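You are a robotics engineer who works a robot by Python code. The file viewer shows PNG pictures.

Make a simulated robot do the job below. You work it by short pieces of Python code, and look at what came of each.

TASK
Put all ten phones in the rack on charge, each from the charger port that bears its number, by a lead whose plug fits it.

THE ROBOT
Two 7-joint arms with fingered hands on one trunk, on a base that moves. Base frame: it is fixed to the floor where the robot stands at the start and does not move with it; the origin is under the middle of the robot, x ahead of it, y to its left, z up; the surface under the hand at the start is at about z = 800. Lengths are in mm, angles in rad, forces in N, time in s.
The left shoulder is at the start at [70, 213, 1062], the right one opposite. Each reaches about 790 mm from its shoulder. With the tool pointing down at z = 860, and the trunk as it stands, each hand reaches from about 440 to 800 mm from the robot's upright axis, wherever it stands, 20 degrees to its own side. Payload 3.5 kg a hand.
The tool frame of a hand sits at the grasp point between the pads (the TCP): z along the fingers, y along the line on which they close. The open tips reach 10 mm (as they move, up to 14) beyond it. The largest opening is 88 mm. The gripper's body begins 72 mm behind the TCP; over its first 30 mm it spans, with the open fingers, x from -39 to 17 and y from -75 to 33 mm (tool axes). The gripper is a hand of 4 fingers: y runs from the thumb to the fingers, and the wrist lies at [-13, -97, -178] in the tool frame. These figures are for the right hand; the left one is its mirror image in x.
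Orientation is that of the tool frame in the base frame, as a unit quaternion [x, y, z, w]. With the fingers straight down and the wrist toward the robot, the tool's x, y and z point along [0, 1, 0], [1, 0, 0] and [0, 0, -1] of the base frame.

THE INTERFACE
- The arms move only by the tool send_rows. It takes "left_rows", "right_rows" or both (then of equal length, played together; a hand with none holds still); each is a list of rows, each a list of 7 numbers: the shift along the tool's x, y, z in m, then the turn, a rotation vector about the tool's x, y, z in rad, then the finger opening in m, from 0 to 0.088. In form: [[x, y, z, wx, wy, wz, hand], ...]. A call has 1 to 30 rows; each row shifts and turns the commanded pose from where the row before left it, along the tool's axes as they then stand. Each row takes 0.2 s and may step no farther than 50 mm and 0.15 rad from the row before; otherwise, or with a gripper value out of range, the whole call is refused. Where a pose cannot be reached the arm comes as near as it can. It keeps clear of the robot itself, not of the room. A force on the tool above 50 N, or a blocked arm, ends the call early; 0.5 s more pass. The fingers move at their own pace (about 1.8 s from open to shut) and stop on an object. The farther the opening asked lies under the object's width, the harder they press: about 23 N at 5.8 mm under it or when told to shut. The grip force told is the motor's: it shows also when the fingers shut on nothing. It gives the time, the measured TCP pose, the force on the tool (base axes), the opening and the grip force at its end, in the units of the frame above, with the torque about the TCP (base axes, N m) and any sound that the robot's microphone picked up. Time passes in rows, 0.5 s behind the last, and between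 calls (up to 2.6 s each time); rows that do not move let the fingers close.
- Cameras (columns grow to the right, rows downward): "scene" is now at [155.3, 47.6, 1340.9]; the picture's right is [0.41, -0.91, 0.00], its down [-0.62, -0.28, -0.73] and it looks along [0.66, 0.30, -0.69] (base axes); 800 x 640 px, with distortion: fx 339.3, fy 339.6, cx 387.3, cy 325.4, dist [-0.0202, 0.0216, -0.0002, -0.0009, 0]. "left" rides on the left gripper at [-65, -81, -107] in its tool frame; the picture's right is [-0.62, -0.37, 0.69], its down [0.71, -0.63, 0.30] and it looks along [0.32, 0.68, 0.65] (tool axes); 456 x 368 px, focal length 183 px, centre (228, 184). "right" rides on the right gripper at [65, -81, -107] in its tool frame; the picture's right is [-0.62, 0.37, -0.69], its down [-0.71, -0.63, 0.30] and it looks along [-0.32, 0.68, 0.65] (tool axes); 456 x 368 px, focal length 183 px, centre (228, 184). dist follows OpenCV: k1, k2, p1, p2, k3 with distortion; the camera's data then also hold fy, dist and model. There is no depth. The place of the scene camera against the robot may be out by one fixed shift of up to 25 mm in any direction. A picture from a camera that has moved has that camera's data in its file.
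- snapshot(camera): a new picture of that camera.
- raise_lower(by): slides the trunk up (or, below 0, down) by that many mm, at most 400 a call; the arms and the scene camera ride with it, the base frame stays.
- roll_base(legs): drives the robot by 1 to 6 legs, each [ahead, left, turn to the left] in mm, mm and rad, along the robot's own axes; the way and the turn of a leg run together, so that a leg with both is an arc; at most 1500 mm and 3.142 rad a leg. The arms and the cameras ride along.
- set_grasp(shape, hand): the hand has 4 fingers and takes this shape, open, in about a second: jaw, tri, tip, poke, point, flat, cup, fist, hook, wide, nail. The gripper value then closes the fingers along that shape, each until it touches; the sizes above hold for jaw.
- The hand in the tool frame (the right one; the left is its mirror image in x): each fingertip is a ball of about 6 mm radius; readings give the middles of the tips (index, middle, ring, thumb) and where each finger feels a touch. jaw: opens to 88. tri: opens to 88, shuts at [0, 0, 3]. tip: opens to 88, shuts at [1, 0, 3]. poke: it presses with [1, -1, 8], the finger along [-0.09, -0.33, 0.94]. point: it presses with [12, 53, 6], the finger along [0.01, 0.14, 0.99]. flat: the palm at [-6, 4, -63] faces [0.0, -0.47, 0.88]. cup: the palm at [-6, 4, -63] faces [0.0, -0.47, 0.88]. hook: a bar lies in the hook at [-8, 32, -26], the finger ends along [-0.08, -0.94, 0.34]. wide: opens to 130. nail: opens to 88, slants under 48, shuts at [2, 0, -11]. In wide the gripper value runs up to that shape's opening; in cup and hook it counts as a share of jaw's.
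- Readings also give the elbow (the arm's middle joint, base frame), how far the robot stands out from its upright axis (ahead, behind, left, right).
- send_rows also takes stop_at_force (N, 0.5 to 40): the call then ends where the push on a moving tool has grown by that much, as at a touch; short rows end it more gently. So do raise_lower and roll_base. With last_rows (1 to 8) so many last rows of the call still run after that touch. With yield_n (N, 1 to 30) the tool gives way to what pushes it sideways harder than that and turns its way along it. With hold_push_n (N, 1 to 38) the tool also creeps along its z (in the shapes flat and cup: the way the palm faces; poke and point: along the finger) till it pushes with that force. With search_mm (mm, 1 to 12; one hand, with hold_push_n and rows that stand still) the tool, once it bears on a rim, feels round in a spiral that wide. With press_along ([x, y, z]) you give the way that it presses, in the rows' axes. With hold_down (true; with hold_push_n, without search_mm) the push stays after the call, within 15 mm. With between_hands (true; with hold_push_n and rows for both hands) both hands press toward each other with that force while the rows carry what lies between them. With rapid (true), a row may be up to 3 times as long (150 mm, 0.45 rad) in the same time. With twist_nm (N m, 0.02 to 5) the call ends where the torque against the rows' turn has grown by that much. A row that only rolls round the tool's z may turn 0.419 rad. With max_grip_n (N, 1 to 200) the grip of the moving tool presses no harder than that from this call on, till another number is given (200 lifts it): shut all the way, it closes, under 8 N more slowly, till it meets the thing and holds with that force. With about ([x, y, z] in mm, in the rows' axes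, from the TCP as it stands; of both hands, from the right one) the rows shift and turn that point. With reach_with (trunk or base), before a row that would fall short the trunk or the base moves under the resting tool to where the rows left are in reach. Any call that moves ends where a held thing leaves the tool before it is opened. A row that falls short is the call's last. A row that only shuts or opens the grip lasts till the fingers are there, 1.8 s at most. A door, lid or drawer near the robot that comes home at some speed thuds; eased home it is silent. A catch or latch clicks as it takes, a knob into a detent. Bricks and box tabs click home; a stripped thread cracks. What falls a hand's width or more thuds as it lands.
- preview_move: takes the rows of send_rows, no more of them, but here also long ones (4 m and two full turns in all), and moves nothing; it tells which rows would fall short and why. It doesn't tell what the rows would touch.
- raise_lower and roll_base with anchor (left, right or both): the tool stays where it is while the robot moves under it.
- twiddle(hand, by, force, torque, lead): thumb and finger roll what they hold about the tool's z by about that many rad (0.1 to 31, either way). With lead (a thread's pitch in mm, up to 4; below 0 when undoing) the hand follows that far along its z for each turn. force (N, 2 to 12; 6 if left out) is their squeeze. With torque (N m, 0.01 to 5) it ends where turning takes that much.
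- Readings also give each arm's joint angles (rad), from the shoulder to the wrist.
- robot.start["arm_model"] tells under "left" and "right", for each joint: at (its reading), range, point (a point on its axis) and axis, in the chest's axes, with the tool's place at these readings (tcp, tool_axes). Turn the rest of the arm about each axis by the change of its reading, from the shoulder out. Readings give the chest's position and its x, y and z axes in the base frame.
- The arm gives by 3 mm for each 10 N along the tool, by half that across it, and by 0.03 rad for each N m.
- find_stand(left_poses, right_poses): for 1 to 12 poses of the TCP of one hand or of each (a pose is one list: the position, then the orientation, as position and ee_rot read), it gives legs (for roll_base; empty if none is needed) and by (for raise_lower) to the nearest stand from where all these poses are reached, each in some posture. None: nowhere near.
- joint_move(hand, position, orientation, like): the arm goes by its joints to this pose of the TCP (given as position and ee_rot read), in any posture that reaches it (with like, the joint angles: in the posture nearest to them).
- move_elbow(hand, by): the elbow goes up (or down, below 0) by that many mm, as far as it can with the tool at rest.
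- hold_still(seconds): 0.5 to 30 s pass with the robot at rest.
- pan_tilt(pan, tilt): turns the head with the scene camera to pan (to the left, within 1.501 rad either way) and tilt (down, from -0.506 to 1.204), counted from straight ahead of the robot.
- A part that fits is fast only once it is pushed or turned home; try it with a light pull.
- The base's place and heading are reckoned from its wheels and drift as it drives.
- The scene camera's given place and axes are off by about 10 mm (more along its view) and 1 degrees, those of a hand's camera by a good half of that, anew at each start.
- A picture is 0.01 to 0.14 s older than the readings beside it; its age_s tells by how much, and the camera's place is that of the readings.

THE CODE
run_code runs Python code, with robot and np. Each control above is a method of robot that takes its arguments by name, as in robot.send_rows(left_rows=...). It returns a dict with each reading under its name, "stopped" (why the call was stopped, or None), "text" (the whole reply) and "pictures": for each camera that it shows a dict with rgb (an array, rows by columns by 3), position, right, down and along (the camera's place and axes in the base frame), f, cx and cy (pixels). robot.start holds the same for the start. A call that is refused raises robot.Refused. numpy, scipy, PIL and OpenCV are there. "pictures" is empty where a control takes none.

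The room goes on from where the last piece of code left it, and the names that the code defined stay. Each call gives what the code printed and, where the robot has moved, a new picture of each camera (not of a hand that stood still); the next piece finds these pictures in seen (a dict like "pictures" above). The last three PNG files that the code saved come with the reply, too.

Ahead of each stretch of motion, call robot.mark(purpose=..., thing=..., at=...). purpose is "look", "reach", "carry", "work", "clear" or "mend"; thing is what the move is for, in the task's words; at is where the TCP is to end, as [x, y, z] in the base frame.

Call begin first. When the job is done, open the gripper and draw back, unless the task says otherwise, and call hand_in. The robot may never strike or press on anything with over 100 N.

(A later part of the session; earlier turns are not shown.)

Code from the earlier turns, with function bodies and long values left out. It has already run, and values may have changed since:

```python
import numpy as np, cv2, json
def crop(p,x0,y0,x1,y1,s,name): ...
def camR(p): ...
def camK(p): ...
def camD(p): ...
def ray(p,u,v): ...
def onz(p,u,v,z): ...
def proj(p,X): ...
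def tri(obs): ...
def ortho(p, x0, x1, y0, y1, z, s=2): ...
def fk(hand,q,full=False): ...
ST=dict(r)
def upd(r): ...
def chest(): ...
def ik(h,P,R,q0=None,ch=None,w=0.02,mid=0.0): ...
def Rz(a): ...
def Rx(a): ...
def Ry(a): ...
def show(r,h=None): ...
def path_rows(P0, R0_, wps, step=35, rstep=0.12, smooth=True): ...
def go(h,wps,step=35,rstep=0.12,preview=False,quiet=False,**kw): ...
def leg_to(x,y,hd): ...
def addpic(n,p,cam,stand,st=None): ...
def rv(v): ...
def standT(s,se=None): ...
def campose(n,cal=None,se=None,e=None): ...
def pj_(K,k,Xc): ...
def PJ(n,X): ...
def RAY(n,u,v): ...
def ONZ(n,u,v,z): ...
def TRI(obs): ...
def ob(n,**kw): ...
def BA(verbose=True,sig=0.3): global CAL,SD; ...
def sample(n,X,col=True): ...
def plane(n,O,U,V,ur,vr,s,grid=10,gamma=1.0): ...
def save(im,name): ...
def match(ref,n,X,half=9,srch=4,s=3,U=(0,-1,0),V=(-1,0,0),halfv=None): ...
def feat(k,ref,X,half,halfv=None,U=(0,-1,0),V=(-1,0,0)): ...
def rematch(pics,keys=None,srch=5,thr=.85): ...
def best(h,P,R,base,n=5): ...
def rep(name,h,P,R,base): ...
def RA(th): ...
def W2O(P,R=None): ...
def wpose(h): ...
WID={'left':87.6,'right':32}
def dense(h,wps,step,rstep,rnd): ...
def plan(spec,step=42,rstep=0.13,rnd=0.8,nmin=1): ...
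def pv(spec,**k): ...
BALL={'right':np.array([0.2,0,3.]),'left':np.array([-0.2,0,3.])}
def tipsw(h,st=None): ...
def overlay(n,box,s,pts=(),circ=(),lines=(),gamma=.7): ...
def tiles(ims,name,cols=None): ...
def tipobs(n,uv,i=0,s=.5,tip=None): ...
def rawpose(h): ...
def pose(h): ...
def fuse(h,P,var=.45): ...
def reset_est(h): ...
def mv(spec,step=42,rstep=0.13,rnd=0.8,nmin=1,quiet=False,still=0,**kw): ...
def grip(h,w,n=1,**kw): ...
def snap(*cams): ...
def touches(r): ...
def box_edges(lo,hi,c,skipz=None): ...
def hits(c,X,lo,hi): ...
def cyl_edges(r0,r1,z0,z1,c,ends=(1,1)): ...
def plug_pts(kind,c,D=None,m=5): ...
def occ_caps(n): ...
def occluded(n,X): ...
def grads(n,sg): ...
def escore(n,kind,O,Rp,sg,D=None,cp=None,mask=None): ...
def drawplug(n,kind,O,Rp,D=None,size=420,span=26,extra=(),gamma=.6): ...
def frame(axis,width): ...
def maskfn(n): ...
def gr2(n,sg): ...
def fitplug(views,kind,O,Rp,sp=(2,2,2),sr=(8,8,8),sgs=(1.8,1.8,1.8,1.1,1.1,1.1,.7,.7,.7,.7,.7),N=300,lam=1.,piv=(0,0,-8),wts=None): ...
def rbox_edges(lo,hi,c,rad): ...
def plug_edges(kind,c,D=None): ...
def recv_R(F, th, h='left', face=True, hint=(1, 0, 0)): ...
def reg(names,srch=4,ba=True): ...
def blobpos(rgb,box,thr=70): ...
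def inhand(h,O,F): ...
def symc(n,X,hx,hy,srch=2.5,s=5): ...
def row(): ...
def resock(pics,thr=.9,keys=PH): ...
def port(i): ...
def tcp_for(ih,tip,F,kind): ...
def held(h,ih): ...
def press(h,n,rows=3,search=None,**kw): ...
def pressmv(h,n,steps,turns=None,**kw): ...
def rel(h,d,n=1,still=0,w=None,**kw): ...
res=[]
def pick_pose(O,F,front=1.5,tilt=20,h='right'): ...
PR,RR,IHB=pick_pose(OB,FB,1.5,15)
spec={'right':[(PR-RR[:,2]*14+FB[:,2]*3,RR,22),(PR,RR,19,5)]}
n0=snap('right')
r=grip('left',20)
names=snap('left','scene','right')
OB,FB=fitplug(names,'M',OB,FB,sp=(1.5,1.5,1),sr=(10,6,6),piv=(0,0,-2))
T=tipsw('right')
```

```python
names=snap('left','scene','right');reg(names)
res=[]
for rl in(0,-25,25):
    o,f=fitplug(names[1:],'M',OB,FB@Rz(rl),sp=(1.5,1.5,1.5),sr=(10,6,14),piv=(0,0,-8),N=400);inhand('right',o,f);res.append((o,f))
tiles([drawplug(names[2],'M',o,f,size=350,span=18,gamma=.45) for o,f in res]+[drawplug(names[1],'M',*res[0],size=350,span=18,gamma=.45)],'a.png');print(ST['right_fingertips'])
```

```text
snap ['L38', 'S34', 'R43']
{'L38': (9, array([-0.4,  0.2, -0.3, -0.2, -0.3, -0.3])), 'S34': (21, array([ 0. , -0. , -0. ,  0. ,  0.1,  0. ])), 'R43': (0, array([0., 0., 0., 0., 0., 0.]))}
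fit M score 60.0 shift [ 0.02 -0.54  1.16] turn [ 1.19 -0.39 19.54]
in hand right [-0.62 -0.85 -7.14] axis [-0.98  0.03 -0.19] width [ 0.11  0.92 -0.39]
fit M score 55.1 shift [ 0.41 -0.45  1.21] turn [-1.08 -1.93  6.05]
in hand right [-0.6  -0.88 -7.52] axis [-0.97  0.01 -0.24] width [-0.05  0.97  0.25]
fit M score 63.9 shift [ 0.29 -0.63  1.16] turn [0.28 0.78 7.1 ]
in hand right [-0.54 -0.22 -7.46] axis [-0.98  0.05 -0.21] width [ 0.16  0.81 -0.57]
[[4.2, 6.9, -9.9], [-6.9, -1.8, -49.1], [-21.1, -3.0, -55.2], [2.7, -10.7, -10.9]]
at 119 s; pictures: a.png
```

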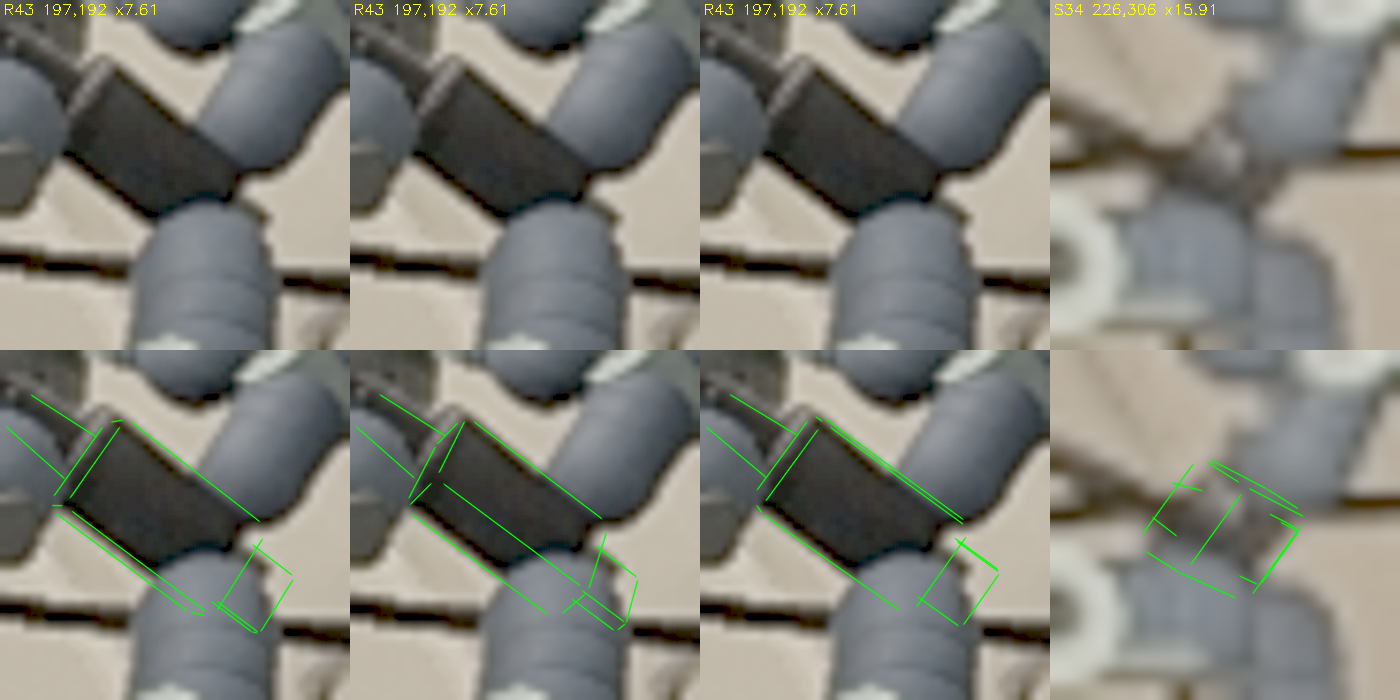

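```python
tiles([drawplug(names[0],'M',o,f,size=350,span=18,gamma=.6) for o,f in res]+[drawplug(names[1],'M',*res[1],size=350,span=18,gamma=.6)],'a.png')
tiles([overlay(n,(195,190,245,240),14,gamma=.4) for n in('R41','R43')],'b.png')
```

```text
at 119 s; pictures: a.png, b.png
```

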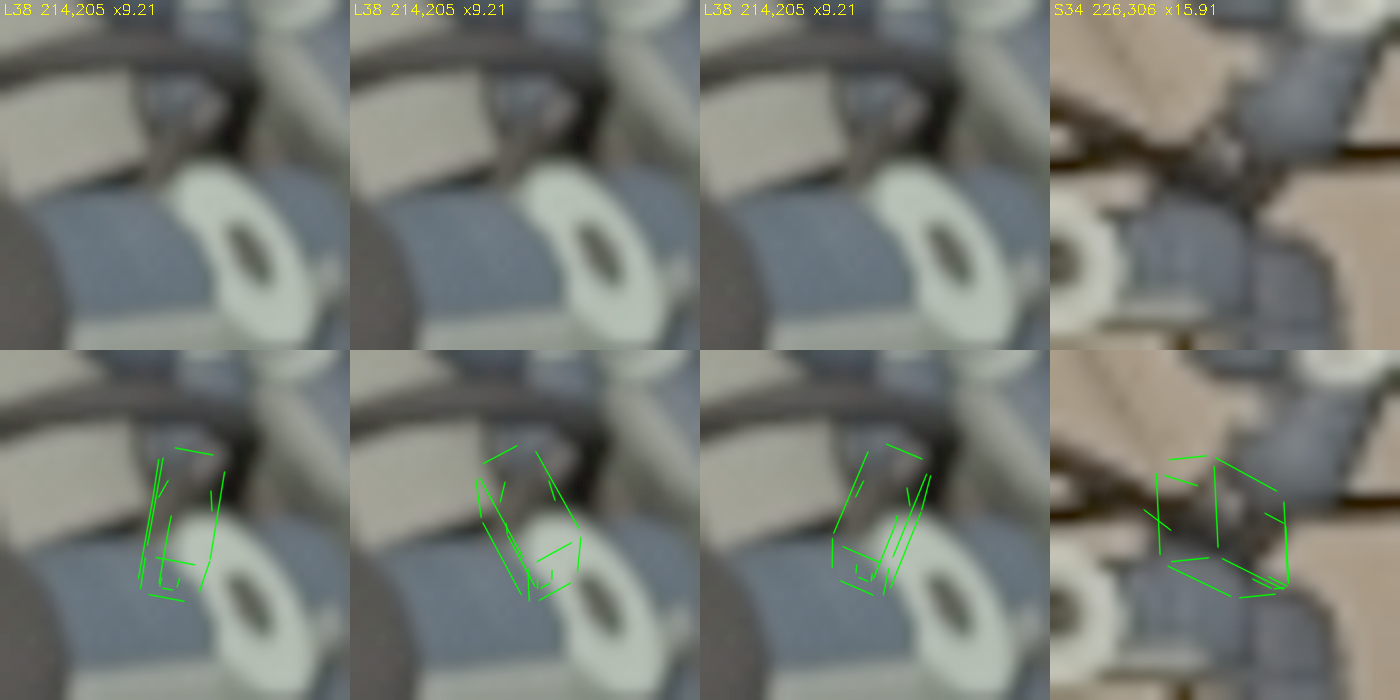

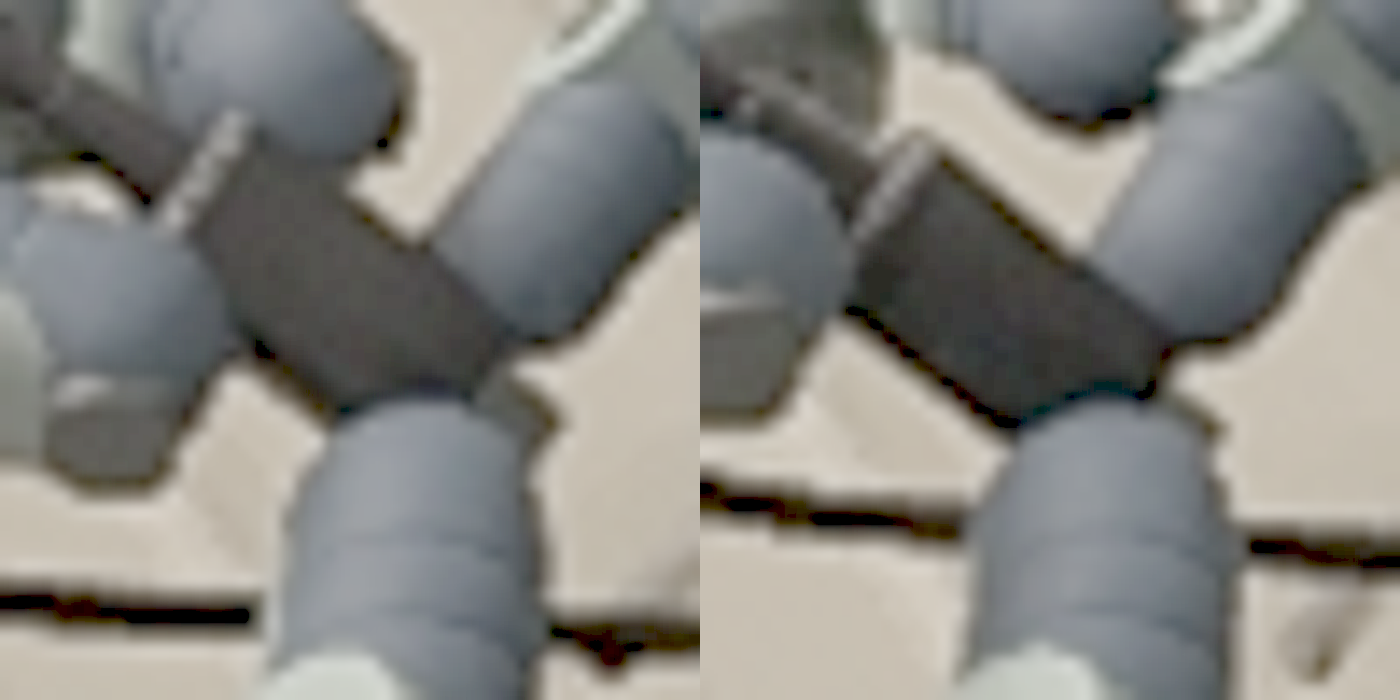

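```python
P,R=wpose('left')
r=mv({'left':[(P+[-3,16,6],R,24)]},step=10)
names=snap('left','scene','right');reg(names)
res=[]
for rl in(0,-25,30):
    o,f=fitplug(names,'M',OB,FB@Rz(rl),sp=(1.5,1.5,1.5),sr=(12,6,14),piv=(0,0,-3),N=400);inhand('right',o,f);res.append((o,f))
tiles([drawplug(n,'M',*res[2],size=440,span=22,gamma=.5) for n in names],'a.png');print(ST['right_fingertips'])
```

```text
left [475.5, 659.6, 1065.4] [0.684, 0.659, -0.176, 0.257] F [0.1, 0.5, -0.3] T [0.04, 0.01, -0.03] w 22.6 g 0.1 q [2.532, 0.25, -0.714, 2.203, -1.105, 0.124, -0.309] elb [266.6, 717.3, 1432.2]
t 120.9 stopped None ['right_touch: [[3.1, 2.5, -6.7], -, -, [3.8, -7.8, -5.2]]', "left joints allow a turn about the tool's z of: [2.094, -4.189]"]
   err [0.7 1.8 0.4] [-0.05  0.01  0.04] est [ 475.16  658.73 1065.21]
snap ['L39', 'S35', 'R44']
{'L39': (8, array([-0.5,  0.2,  0.2, -0.2, -0.9,  0.2])), 'S35': (21, array([ 0. , -0. , -0.1, -0. ,  0.1,  0.1])), 'R44': (0, array([0., 0., 0., 0., 0., 0.]))}
fit M score 94.5 shift [-0.09 -1.33  1.17] turn [-1.55 -2.42 16.14]
in hand right [-0.91 -1.08 -6.67] axis [-0.97 -0.01 -0.23] width [ 0.07  0.94 -0.34]
fit M score 91.6 shift [ 0.14 -0.89  1.06] turn [-1.68 -4.31 10.64]
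in hand right [-0.69 -1.33 -7.17] axis [-0.97 -0.03 -0.26] width [-0.07  0.98  0.16]
fit M score 99.7 shift [ 0.08 -0.33 -0.54] turn [ 6.2  -0.19  2.01]
in hand right [ 0.96 -0.57 -7.06] axis [-0.99  0.09 -0.12] width [ 0.15  0.81 -0.57]
[[4.2, 6.9, -9.9], [-6.9, -1.8, -49.1], [-21.1, -3.0, -55.2], [2.7, -10.7, -10.9]]
at 121 s; pictures: scene, left, a.png
```

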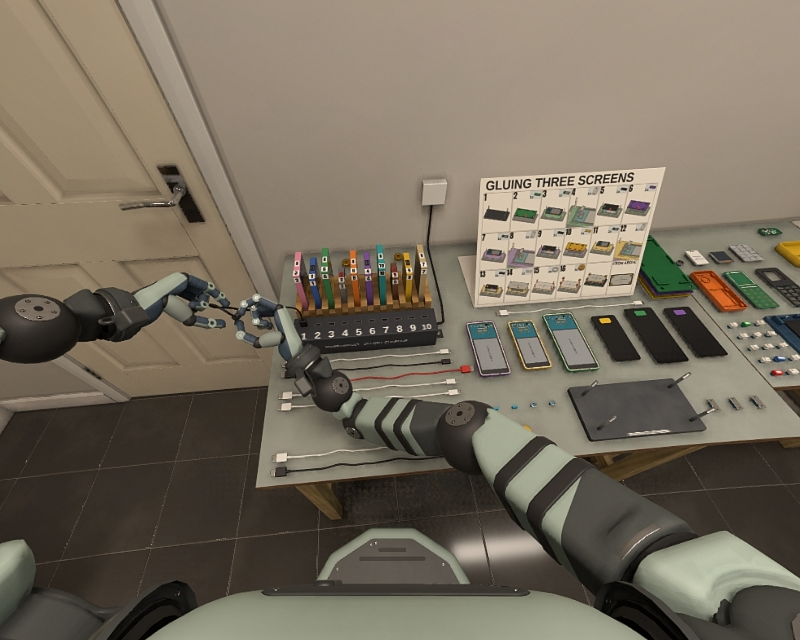

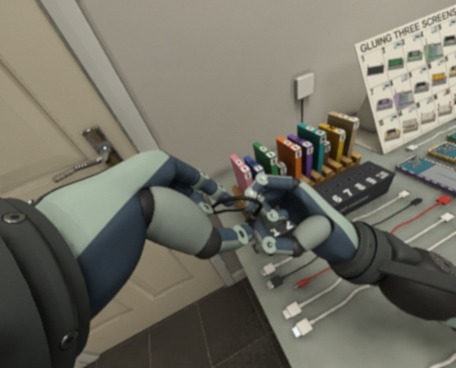

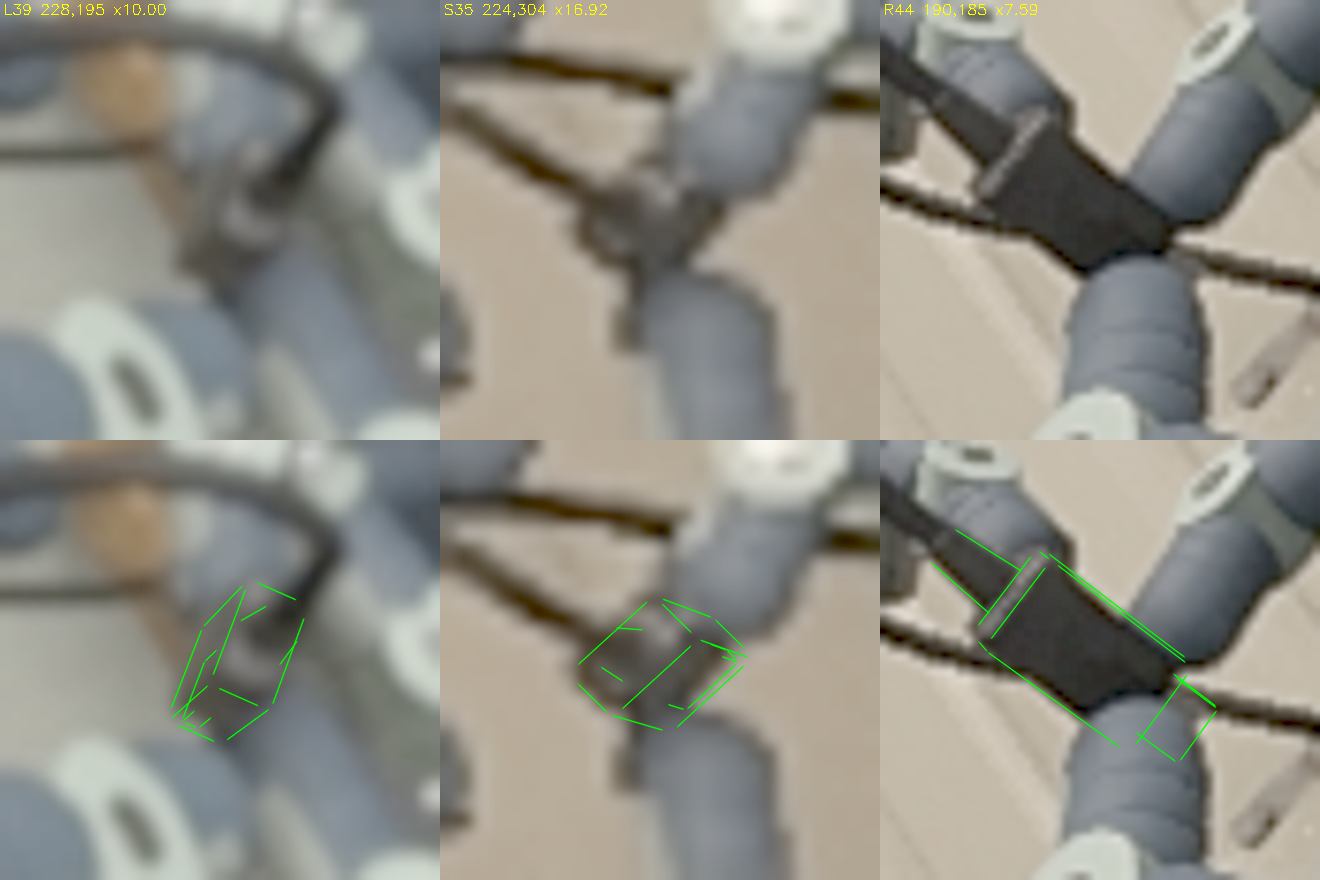

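```python
OB,FB=res[2];IHB=inhand('right',OB,FB);print(FB.T)
RL=recv_R(FB,30,face=False);G=OB-14.8*FB[:,2];PL=G-RL@BALL['left'];side=FB[:,1]*np.sign(FB[1,1]);print(RL,PL,side)
spec={'left':[(PL+side*14-FB[:,2]*8,RL,22),(PL,RL,19,4)]};pv(spec)
robot.mark(purpose="mend",thing="phone plug of the black lead",at=list(PL))
r=mv(spec,step=15,rstep=.1,rnd=.3)
names=snap('left','scene','right');reg(names)
OB,FB=fitplug(names,'M',OB,FB,sp=(1,1,1),sr=(10,5,8),piv=(0,0,-3));IHB=inhand('right',OB,FB);inhand('left',OB,FB)
T=tipsw('left');print((T[[0,3]]-OB)@FB)
tiles([drawplug(n,'M',OB,FB,size=440,span=28,gamma=.55,extra=[(T[0],5.5),(T[3],6)]) for n in names],'a.png')
```

```text
in hand right [ 0.96 -0.57 -7.06] axis [-0.99  0.09 -0.12] width [ 0.15  0.81 -0.57]
[[ 0.61 -0.74  0.28]
 [-0.58 -0.66 -0.48]
 [ 0.54  0.13 -0.83]]
[[ 0.77  0.61  0.18]
 [ 0.64 -0.74 -0.22]
 [-0.    0.28 -0.96]] [ 476.35  644.04 1053.92] [0.58 0.66 0.48]
13 rows: ['every row is in reach']
left [477.3, 645.3, 1053.9] [0.932, 0.333, 0.046, 0.133] F [-0.5, -0.3, 1.3] T [-0.02, -0.01, -0.03] w 19.1 g 0.0 q [2.485, 0.209, -0.654, 2.077, -1.166, -0.075, -1.117] elb [277.6, 705.0, 1424.6]
t 124.4 stopped None ['left_touch: [[-1.6, 6.8, 1.8], -, -, [-1.5, -5.3, 2.1]]', 'right_touch: [[3.9, 3.3, -7.7], -, -, [2.8, -8.4, -6.4]]', "left joints allow a turn about the tool's z of: [2.618, -1.047]"]
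   err [ 0.95  1.26 -0.02] [-0.    0.19 -0.23] est [ 476.65  644.44 1053.92]
snap ['L40', 'S36', 'R45']
{'L40': (9, array([-0.1,  1. ,  0.1, -2.2, -0.6,  0.4])), 'S36': (22, array([ 0. ,  0. , -0. ,  0. ,  0.2, -0. ])), 'R45': (0, array([0., 0., 0., 0., 0., 0.]))}
fit M score 70.0 shift [-0.19  0.33  1.11] turn [ 8.85 -0.89 -0.91]
in hand right [-0.14 -0.59 -6.94] axis [-0.99  0.17  0.01] width [ 0.13  0.82 -0.56]
in hand left [ 7.5   0.08 16.67] axis [ 0.63 -0.02  0.77] width [0.02 1.   0.  ]
[[  8.87  -3.06 -17.38]
 [ -9.82  -3.84 -17.45]]
at 124 s; pictures: scene, left, a.png
```

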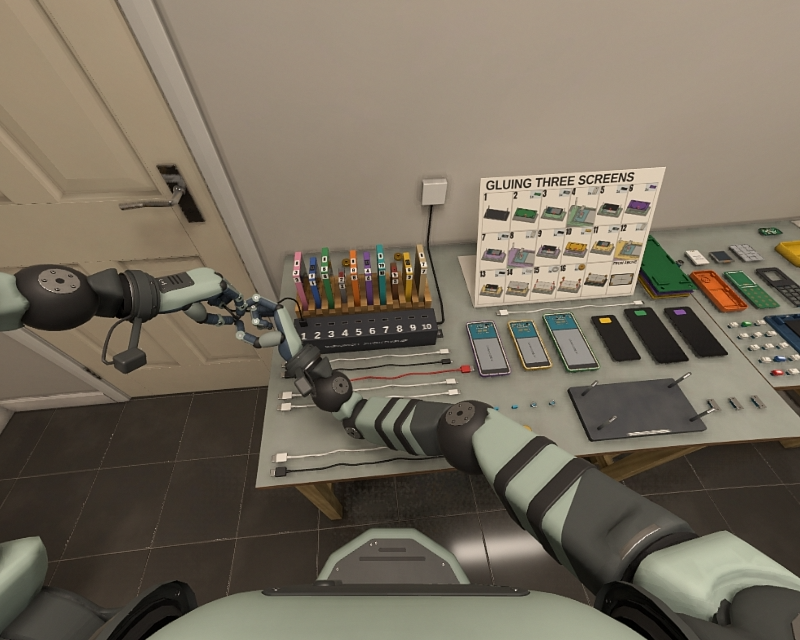

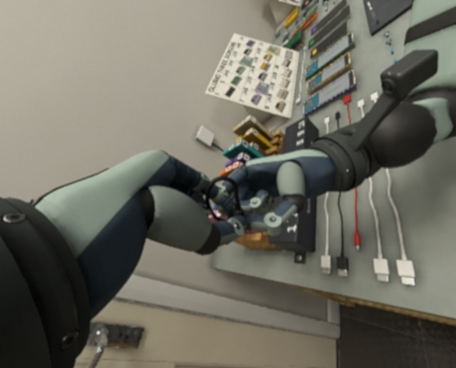

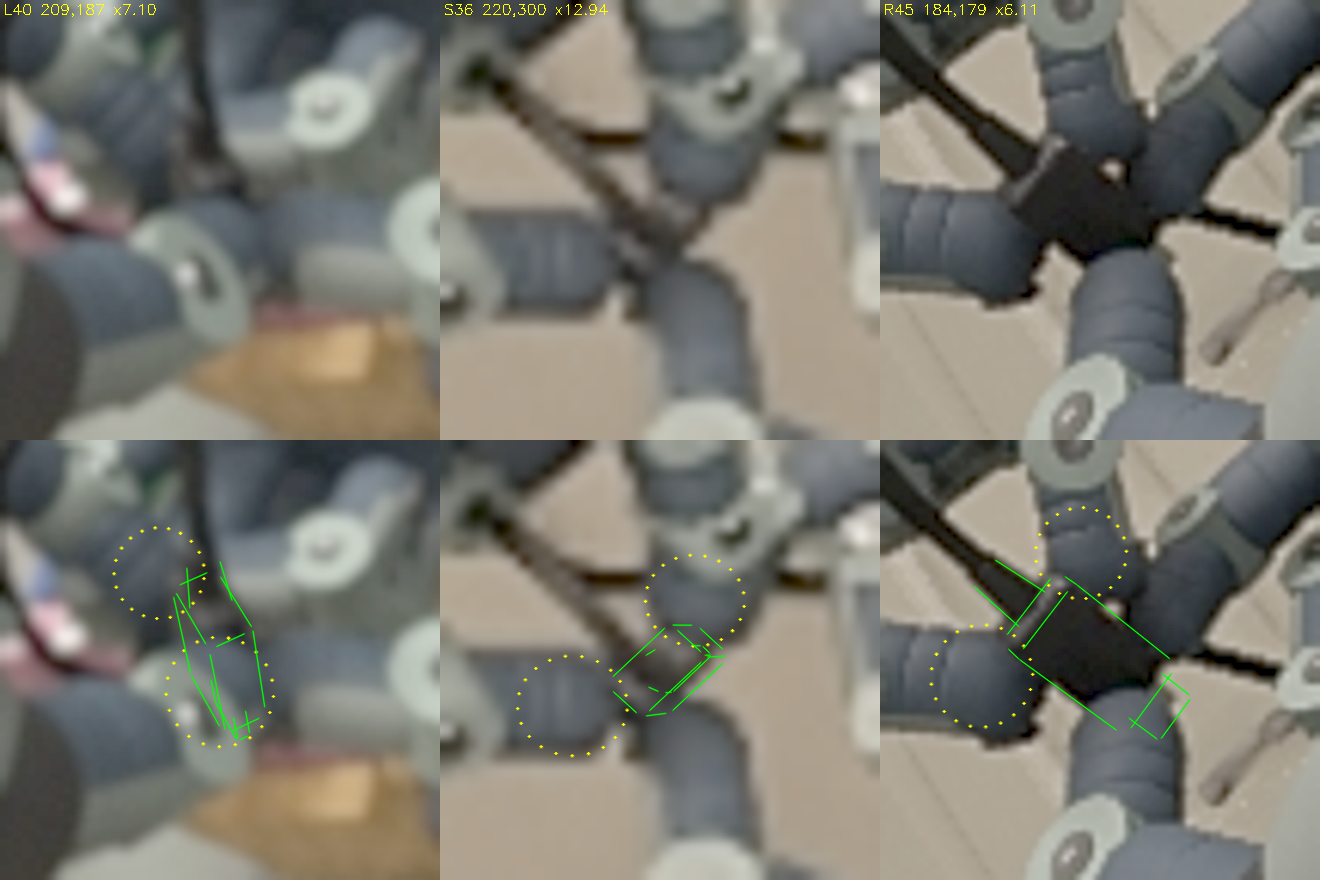

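```python
print(ST['left_fingertips'])
r=upd(robot.hold_still(seconds=0.5));print(r['text'])
names=snap('left','scene','right');reg(names)
OB,FB=fitplug(names,'M',OB,FB,sp=(1,1,1),sr=(10,5,8),piv=(0,0,-3));IHB=inhand('right',OB,FB);inhand('left',OB,FB)
T=tipsw('left');print((T[[0,3]]-OB)@FB)
tiles([drawplug(n,'M',OB,FB,size=440,span=40,gamma=.55,extra=[(T[0],5.5),(T[3],6)]) for n in names],'a.png')
```

```text
[[-0.9, 9.2, 1.3], [7.6, -3.0, -43.3], [20.4, -5.5, -49.0], [-0.8, -9.5, 0.7]]
t: 124.9
left_position: [477.0, 645.3, 1053.7]
left_ee_rot: [0.932, 0.333, 0.046, 0.132]
left_contact_force: [-0.6, 0.8, -0.1]
left_mean force: [-0.44, 0.08, 0.53]
left_wrist_torque: [-0.03, 0.02, -0.01]
left_width: 20.2
left_grip_force: 0.0
left_shape: tip
left_fingertips: [[0.3, 19.9, 3.8], [8.5, -2.6, -39.0], [20.8, -5.8, -45.9], [-0.1, -17.9, 3.3]]
left_joint angles: [2.485, 0.209, -0.654, 2.077, -1.166, -0.075, -1.119]
left_elbow: [278.5, 703.7, 1423.5]
right_position: [486.5, 652.6, 1042.5]
right_ee_rot: [0.317, 0.484, 0.708, -0.405]
right_contact_force: [0.6, -0.7, 0.2]
right_mean force: [0.57, -0.04, -0.43]
right_wrist_torque: [0.01, 0.05, 0.02]
right_width: 4.1
right_grip_force: 9.3
right_shape: nail
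right_fingertips: [[4.0, 7.2, -10.1], [-6.9, -1.8, -49.1], [-21.1, -3.0, -55.2], [0.9, -11.5, -11.0]]
right_touch: [[2.8, 3.1, -7.4], -, -, [3.1, -7.5, -5.8]]
right_joint angles: [0.908, -0.293, 1.056, 0.716, -1.239, 0.056, -0.459]
right_elbow: [267.5, 306.6, 1031.1]
trunk travel left (down, up): [-776.0, 64.0]
robot x, y, heading: [-0.9, 427.1, -0.068]
stands out: [516.0, 265.0, 461.0, 277.0]
chest position: [0.8, 431.6, 1212.9]
chest axes: [[0.9975, -0.0703, -0.003], [0.0703, 0.9975, -0.0016], [0.0031, 0.0014, 1.0]]
head pan, tilt: [0.0, 0.951]
snap ['L41', 'S37', 'R46']
{'L41': (8, array([ 0.1,  0.9,  0.1, -1.8, -0. ,  0.7])), 'S37': (23, array([ 0. ,  0. ,  0. ,  0. ,  0.1, -0.1])), 'R46': (0, array([0., 0., 0., 0., 0., 0.]))}
fit M score 87.3 shift [-0.4  -0.77 -0.98] turn [ 2.85 -2.1   0.76]
in hand right [ 0.86 -0.66 -5.91] axis [-0.98  0.17  0.08] width [ 0.09  0.82 -0.57]
in hand left [ 7.58 -0.41 15.32] axis [ 0.67 -0.05  0.74] width [0.04 1.   0.04]
[[ 19.56  -2.26 -14.51]
 [-18.22  -2.4  -13.1 ]]
at 126 s; pictures: scene, a.png
```

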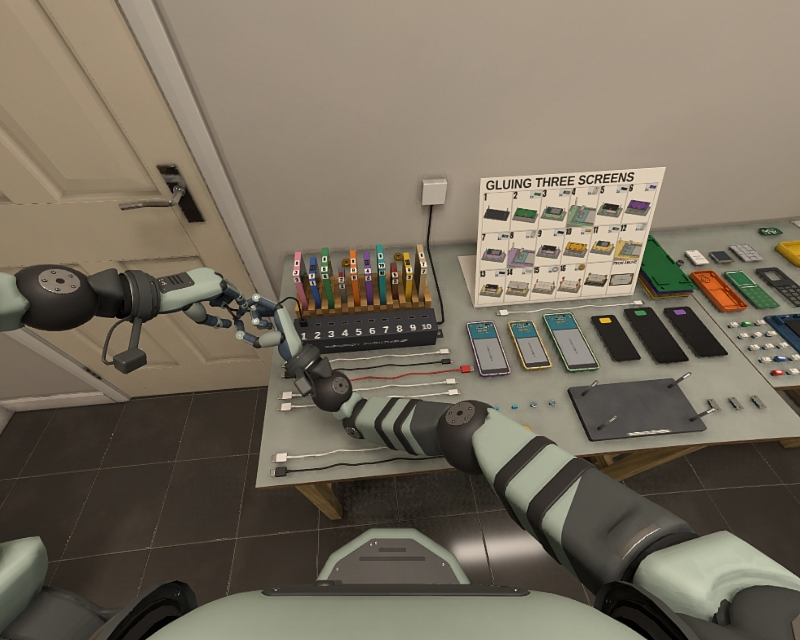

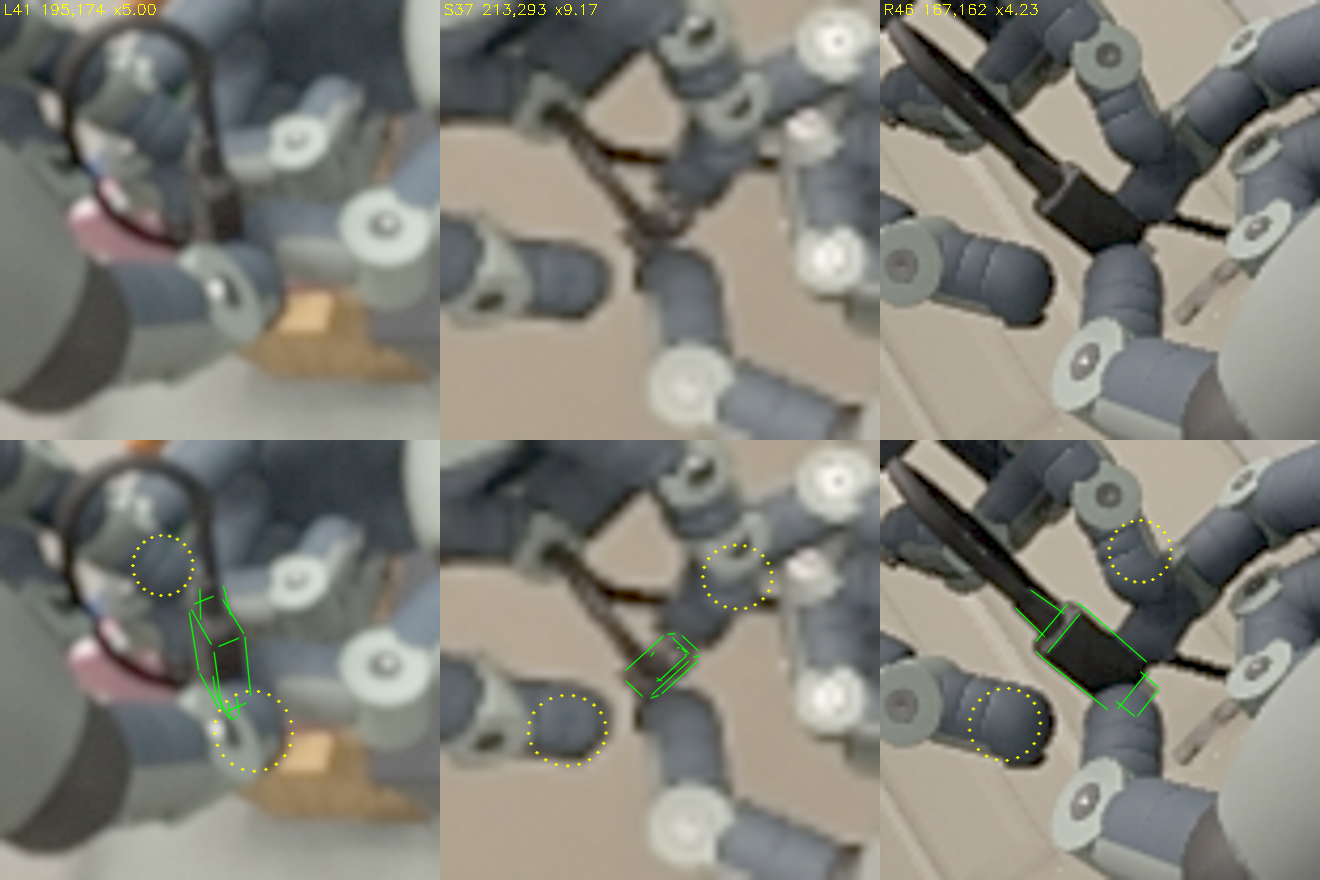

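```python
RL=recv_R(FB,33,face=False);G=OB-14.3*FB[:,2]+FB[:,1]*.4;PL=G-RL@BALL['left']
r=mv({'left':[(PL,RL,WID['left'])]},step=2,rstep=.08)
names=snap('left','scene','right');reg(names)
OB,FB=fitplug(names,'M',OB,FB,sp=(1,1,1),sr=(8,5,6),piv=(0,0,-3));IHB=inhand('right',OB,FB);inhand('left',OB,FB)
T=tipsw('left');print((T[[0,3]]-OB)@FB)
tiles([drawplug(n,'M',OB,FB,size=440,span=34,gamma=.55,extra=[(T[0],5.5),(T[3],6)]) for n in names],'a.png')
```

```text
left [475.4, 643.4, 1052.9] [0.921, 0.362, 0.111, 0.088] F [0.2, -0.6, 0.4] T [-0.02, 0.04, -0.03] w 21.5 g 0.0 q [2.527, 0.101, -0.654, 2.218, -1.096, 0.113, -1.199] elb [267.2, 673.4, 1440.4]
t 130.0 stopped None ['left_touch: [[4.4, 16.2, 7.5], -, -, -]', 'right_touch: [[4.2, 4.8, -7.9], -, -, [2.4, -8.0, -6.1]]', "left joints allow a turn about the tool's z of: [2.443, -0.698]"]
   err [0.24 1.24 0.79] [ 0.1  -0.21  0.32] est [ 475.21  642.42 1052.27]
snap ['L42', 'S38', 'R47']
{'L42': (11, array([-0.1,  0.3,  0.2, -0.6, -0.4,  0.1])), 'S38': (23, array([ 0. ,  0. ,  0. ,  0.1,  0.1, -0.1])), 'R47': (0, array([0., 0., 0., 0., 0., 0.]))}
fit M score 85.1 shift [-0.11  0.22 -1.12] turn [ 3.81 -0.12 -3.08]
in hand right [ 1.96 -0.96 -5.94] axis [-0.97  0.2   0.13] width [ 0.1   0.85 -0.52]
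in hand left [ 7.06  0.02 14.  ] axis [ 0.6 -0.   0.8] width [ 0.04  1.   -0.03]
[[ 14.48  -0.5  -12.57]
 [-16.51  -1.48 -13.16]]
at 131 s; pictures: scene, left, a.png
```

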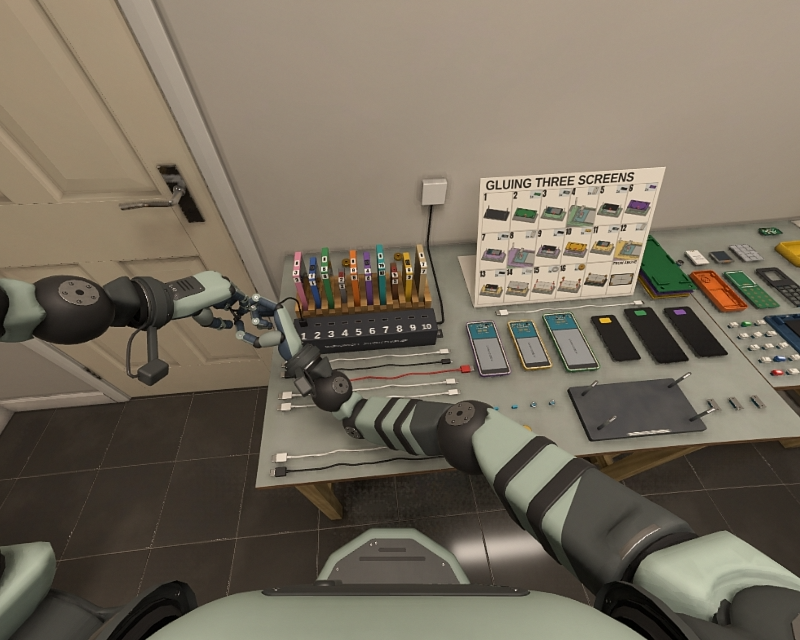

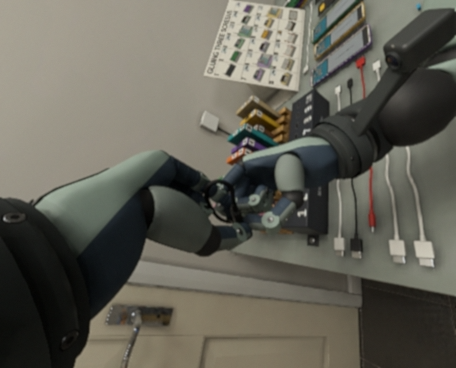

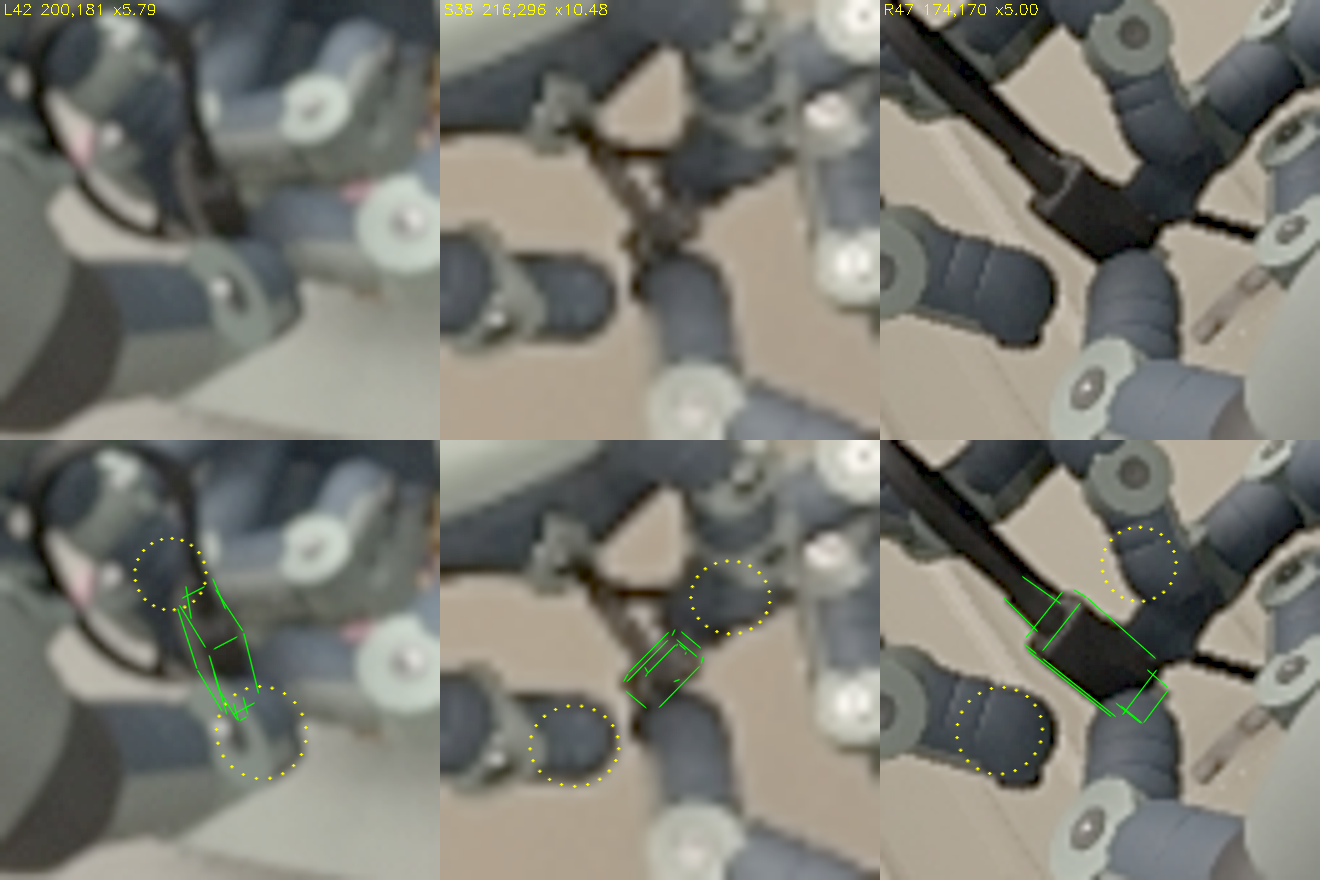

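```python
r=rel('left',-FB[:,2]*1.4+FB[:,1]*.8+FB[:,0]*.5,n=1)
r=grip('left',0,max_grip_n=20);show(r,'right')
n0=snap('right')
T=tipsw('left');print((T[[0,3]]-OB)@FB)
tiles([drawplug(n0[0],'M',OB,FB,size=440,span=34,gamma=.45,extra=[(T[0],5.5),(T[3],6)])],'a.png')
```

```text
left [475.2, 641.2, 1051.7] [0.922, 0.362, 0.11, 0.088] F [0.7, 1.4, 0.1] T [-0.01, -0.01, -0.01] w 21.4 g 0.1 q [2.531, 0.098, -0.651, 2.225, -1.096, 0.117, -1.197] elb [269.9, 669.2, 1438.2]
t 134.7 stopped None ['right_touch: [[3.1, 3.4, -7.0], -, -, [2.3, -8.4, -6.1]]', "left joints allow a turn about the tool's z of: [2.443, -0.698]"]
   moved [ 0.04 -1.19 -0.52]
left [475.2, 641.1, 1051.7] [0.922, 0.362, 0.111, 0.088] F [0.6, -0.1, -0.6] T [0.0, 0.03, 0.0] w 1.1 g 19.7 q [2.531, 0.098, -0.651, 2.225, -1.096, 0.117, -1.197] elb [269.9, 669.2, 1438.2]
t 136.2 stopped None ['left_mean force: [0.05, 0.23, 0.31]', 'left_touch: [[-1.2, 4.1, 4.5], -, -, [0.7, -6.4, 3.1]]', 'right_mean force: [-0.22, -0.43, -0.06]', 'right_touch: [[4.9, 2.4, -8.1], -, -, [1.9, -7.6, -6.3]]', "left joints allow a turn about the tool's z of: [2.443, -0.698]"]
   tips [[-1.0, 6.0, 4.0], [6.9, -3.2, -44.1], [21.3, -5.8, -50.9], [-0.5, -11.5, 1.9]]
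right [486.5, 652.5, 1042.5] [0.317, 0.484, 0.708, -0.405] F [-0.3, 0.2, 0.0] T [0.08, -0.01, 0.02] w 3.7 g 8.7 q [0.908, -0.293, 1.056, 0.716, -1.239, 0.056, -0.459] elb [267.5, 306.6, 1031.1]
t 136.2 stopped None ['left_mean force: [0.05, 0.23, 0.31]', 'left_touch: [[-1.2, 4.1, 4.5], -, -, [0.7, -6.4, 3.1]]', 'right_mean force: [-0.22, -0.43, -0.06]', 'right_touch: [[4.9, 2.4, -8.1], -, -, [1.9, -7.6, -6.3]]', "left joints allow a turn about the tool's z of: [2.443, -0.698]"]
snap ['R48']
[[  6.6    1.92 -12.87]
 [-10.79  -0.62 -14.24]]
at 136 s; pictures: scene, left, a.png
```

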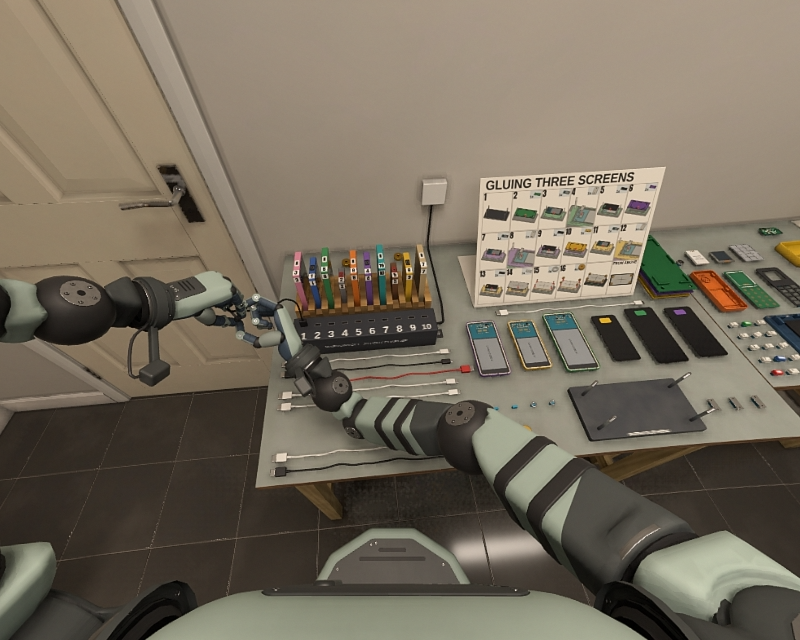

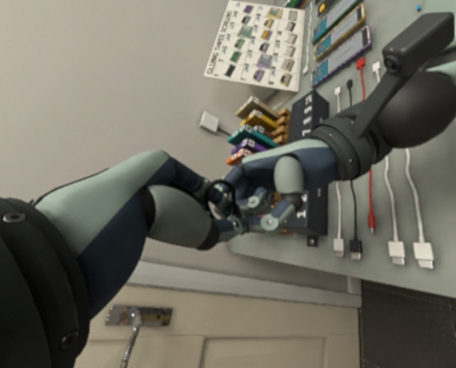

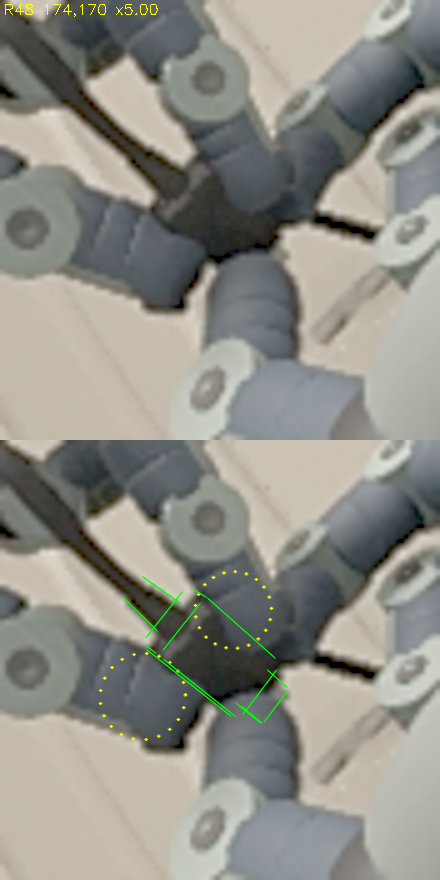

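```python
robot.mark(purpose="clear",thing="phone plug of the black lead",at=list(wpose('right')[0]+[5,-25,-12]))
r=grip('right',14);show(r,'left')
P,R=wpose('right');r=mv({'right':[(P+FB[:,2]*6,R,14,4),(P+FB[:,2]*10-R[:,2]*22,R,14)]},step=12,rnd=.3);show(r,'left')
reset_est('left');names=snap('left','scene','right');reg(names)
res=[]
for rl in(0,-25,25):
    o,f=fitplug(names[1:],'M',OB,FB@Rz(rl),sp=(1.5,1.5,1.5),sr=(10,8,12),piv=(0,0,-13),N=400);inhand('left',o,f);res.append((o,f))
print(ST['left_fingertips'])
tiles([drawplug(n,'M',*res[0],size=440,span=24,gamma=.5) for n in names],'a.png')
```

```text
right [486.5, 652.5, 1042.5] [0.317, 0.485, 0.707, -0.404] F [0.0, 0.1, -0.5] T [0.0, 0.0, 0.0] w 14.9 g 0.2 q [0.908, -0.293, 1.056, 0.716, -1.239, 0.056, -0.459] elb [267.5, 306.6, 1031.1]
t 137.2 stopped None ['left_mean force: [-0.05, -0.1, -0.16]', 'left_touch: [[-1.1, 4.5, 3.7], -, -, [0.0, -7.0, 2.8]]', 'right_mean force: [-0.24, 0.02, -0.25]', "right joints allow a turn about the tool's z of: [3.142, 0.0]"]
   tips [[2.3, 14.0, -10.8], [-7.5, -3.5, -40.2], [-20.9, -6.1, -47.2], [2.1, -13.8, -12.2]]
left [475.3, 641.1, 1051.7] [0.922, 0.362, 0.111, 0.088] F [1.0, -0.7, 1.1] T [0.01, -0.02, -0.01] w 0.9 g 20.4 q [2.531, 0.098, -0.651, 2.225, -1.096, 0.117, -1.197] elb [269.9, 669.2, 1438.2]
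t 137.2 stopped None ['left_mean force: [-0.05, -0.1, -0.16]', 'left_touch: [[-1.1, 4.5, 3.7], -, -, [0.0, -7.0, 2.8]]', 'right_mean force: [-0.24, 0.02, -0.25]', "right joints allow a turn about the tool's z of: [3.142, 0.0]"]
right [490.7, 636.0, 1027.1] [0.317, 0.486, 0.707, -0.405] F [-1.2, 0.8, 0.4] T [-0.01, 0.02, 0.04] w 15.4 g 0.1 q [0.742, -0.183, 1.487, 0.871, -0.991, -0.321, -0.749] elb [244.4, 282.7, 1001.2]
t 139.4 stopped None ['left_touch: [[-1.3, 3.5, 3.9], -, -, [1.7, -7.0, 2.6]]', "right joints allow a turn about the tool's z of: [2.967, 0.0]"]
   err [-0.54  1.3   0.75] [-0.22 -0.07  0.02] est [ 491.06  635.14 1026.61]
left [475.3, 641.0, 1051.8] [0.922, 0.362, 0.111, 0.088] F [0.5, -0.7, -0.5] T [0.0, -0.03, -0.01] w 0.7 g 20.1 q [2.531, 0.098, -0.651, 2.225, -1.096, 0.117, -1.197] elb [271.7, 670.2, 1441.0]
t 139.4 stopped None ['left_touch: [[-1.3, 3.5, 3.9], -, -, [1.7, -7.0, 2.6]]', "right joints allow a turn about the tool's z of: [2.967, 0.0]"]
snap ['L43', 'S39', 'R49']
{'L43': (11, array([-0.3,  0.6,  0.6, -0.9, -1.1,  0.9])), 'S39': (25, array([ 0.1,  0. ,  0. ,  0. ,  0.2, -0.1])), 'R49': (0, array([0., 0., 0., 0., 0., 0.]))}
fit M score 73.1 shift [-0.44  0.79  0.77] turn [3.25 0.71 7.32]
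in hand left [10.03 -0.78 14.2 ] axis [0.64 0.01 0.77] width [-0.06  1.    0.04]
fit M score 66.2 shift [-0.79  0.66  0.79] turn [ 3.64  1.58 22.31]
in hand left [10.05 -0.84 14.21] axis [0.65 0.   0.76] width [ 0.07  1.   -0.07]
fit M score 69.2 shift [0.01 0.7  0.52] turn [-0.39  1.14 -7.74]
in hand left [ 9.3  -0.58 14.46] axis [0.59 0.01 0.81] width [-0.21  0.97  0.14]
[[-1.0, 6.0, 4.0], [7.1, -1.6, -49.3], [21.2, -3.7, -55.4], [1.0, -10.0, 2.6]]
at 139 s; pictures: scene, right, a.png
```

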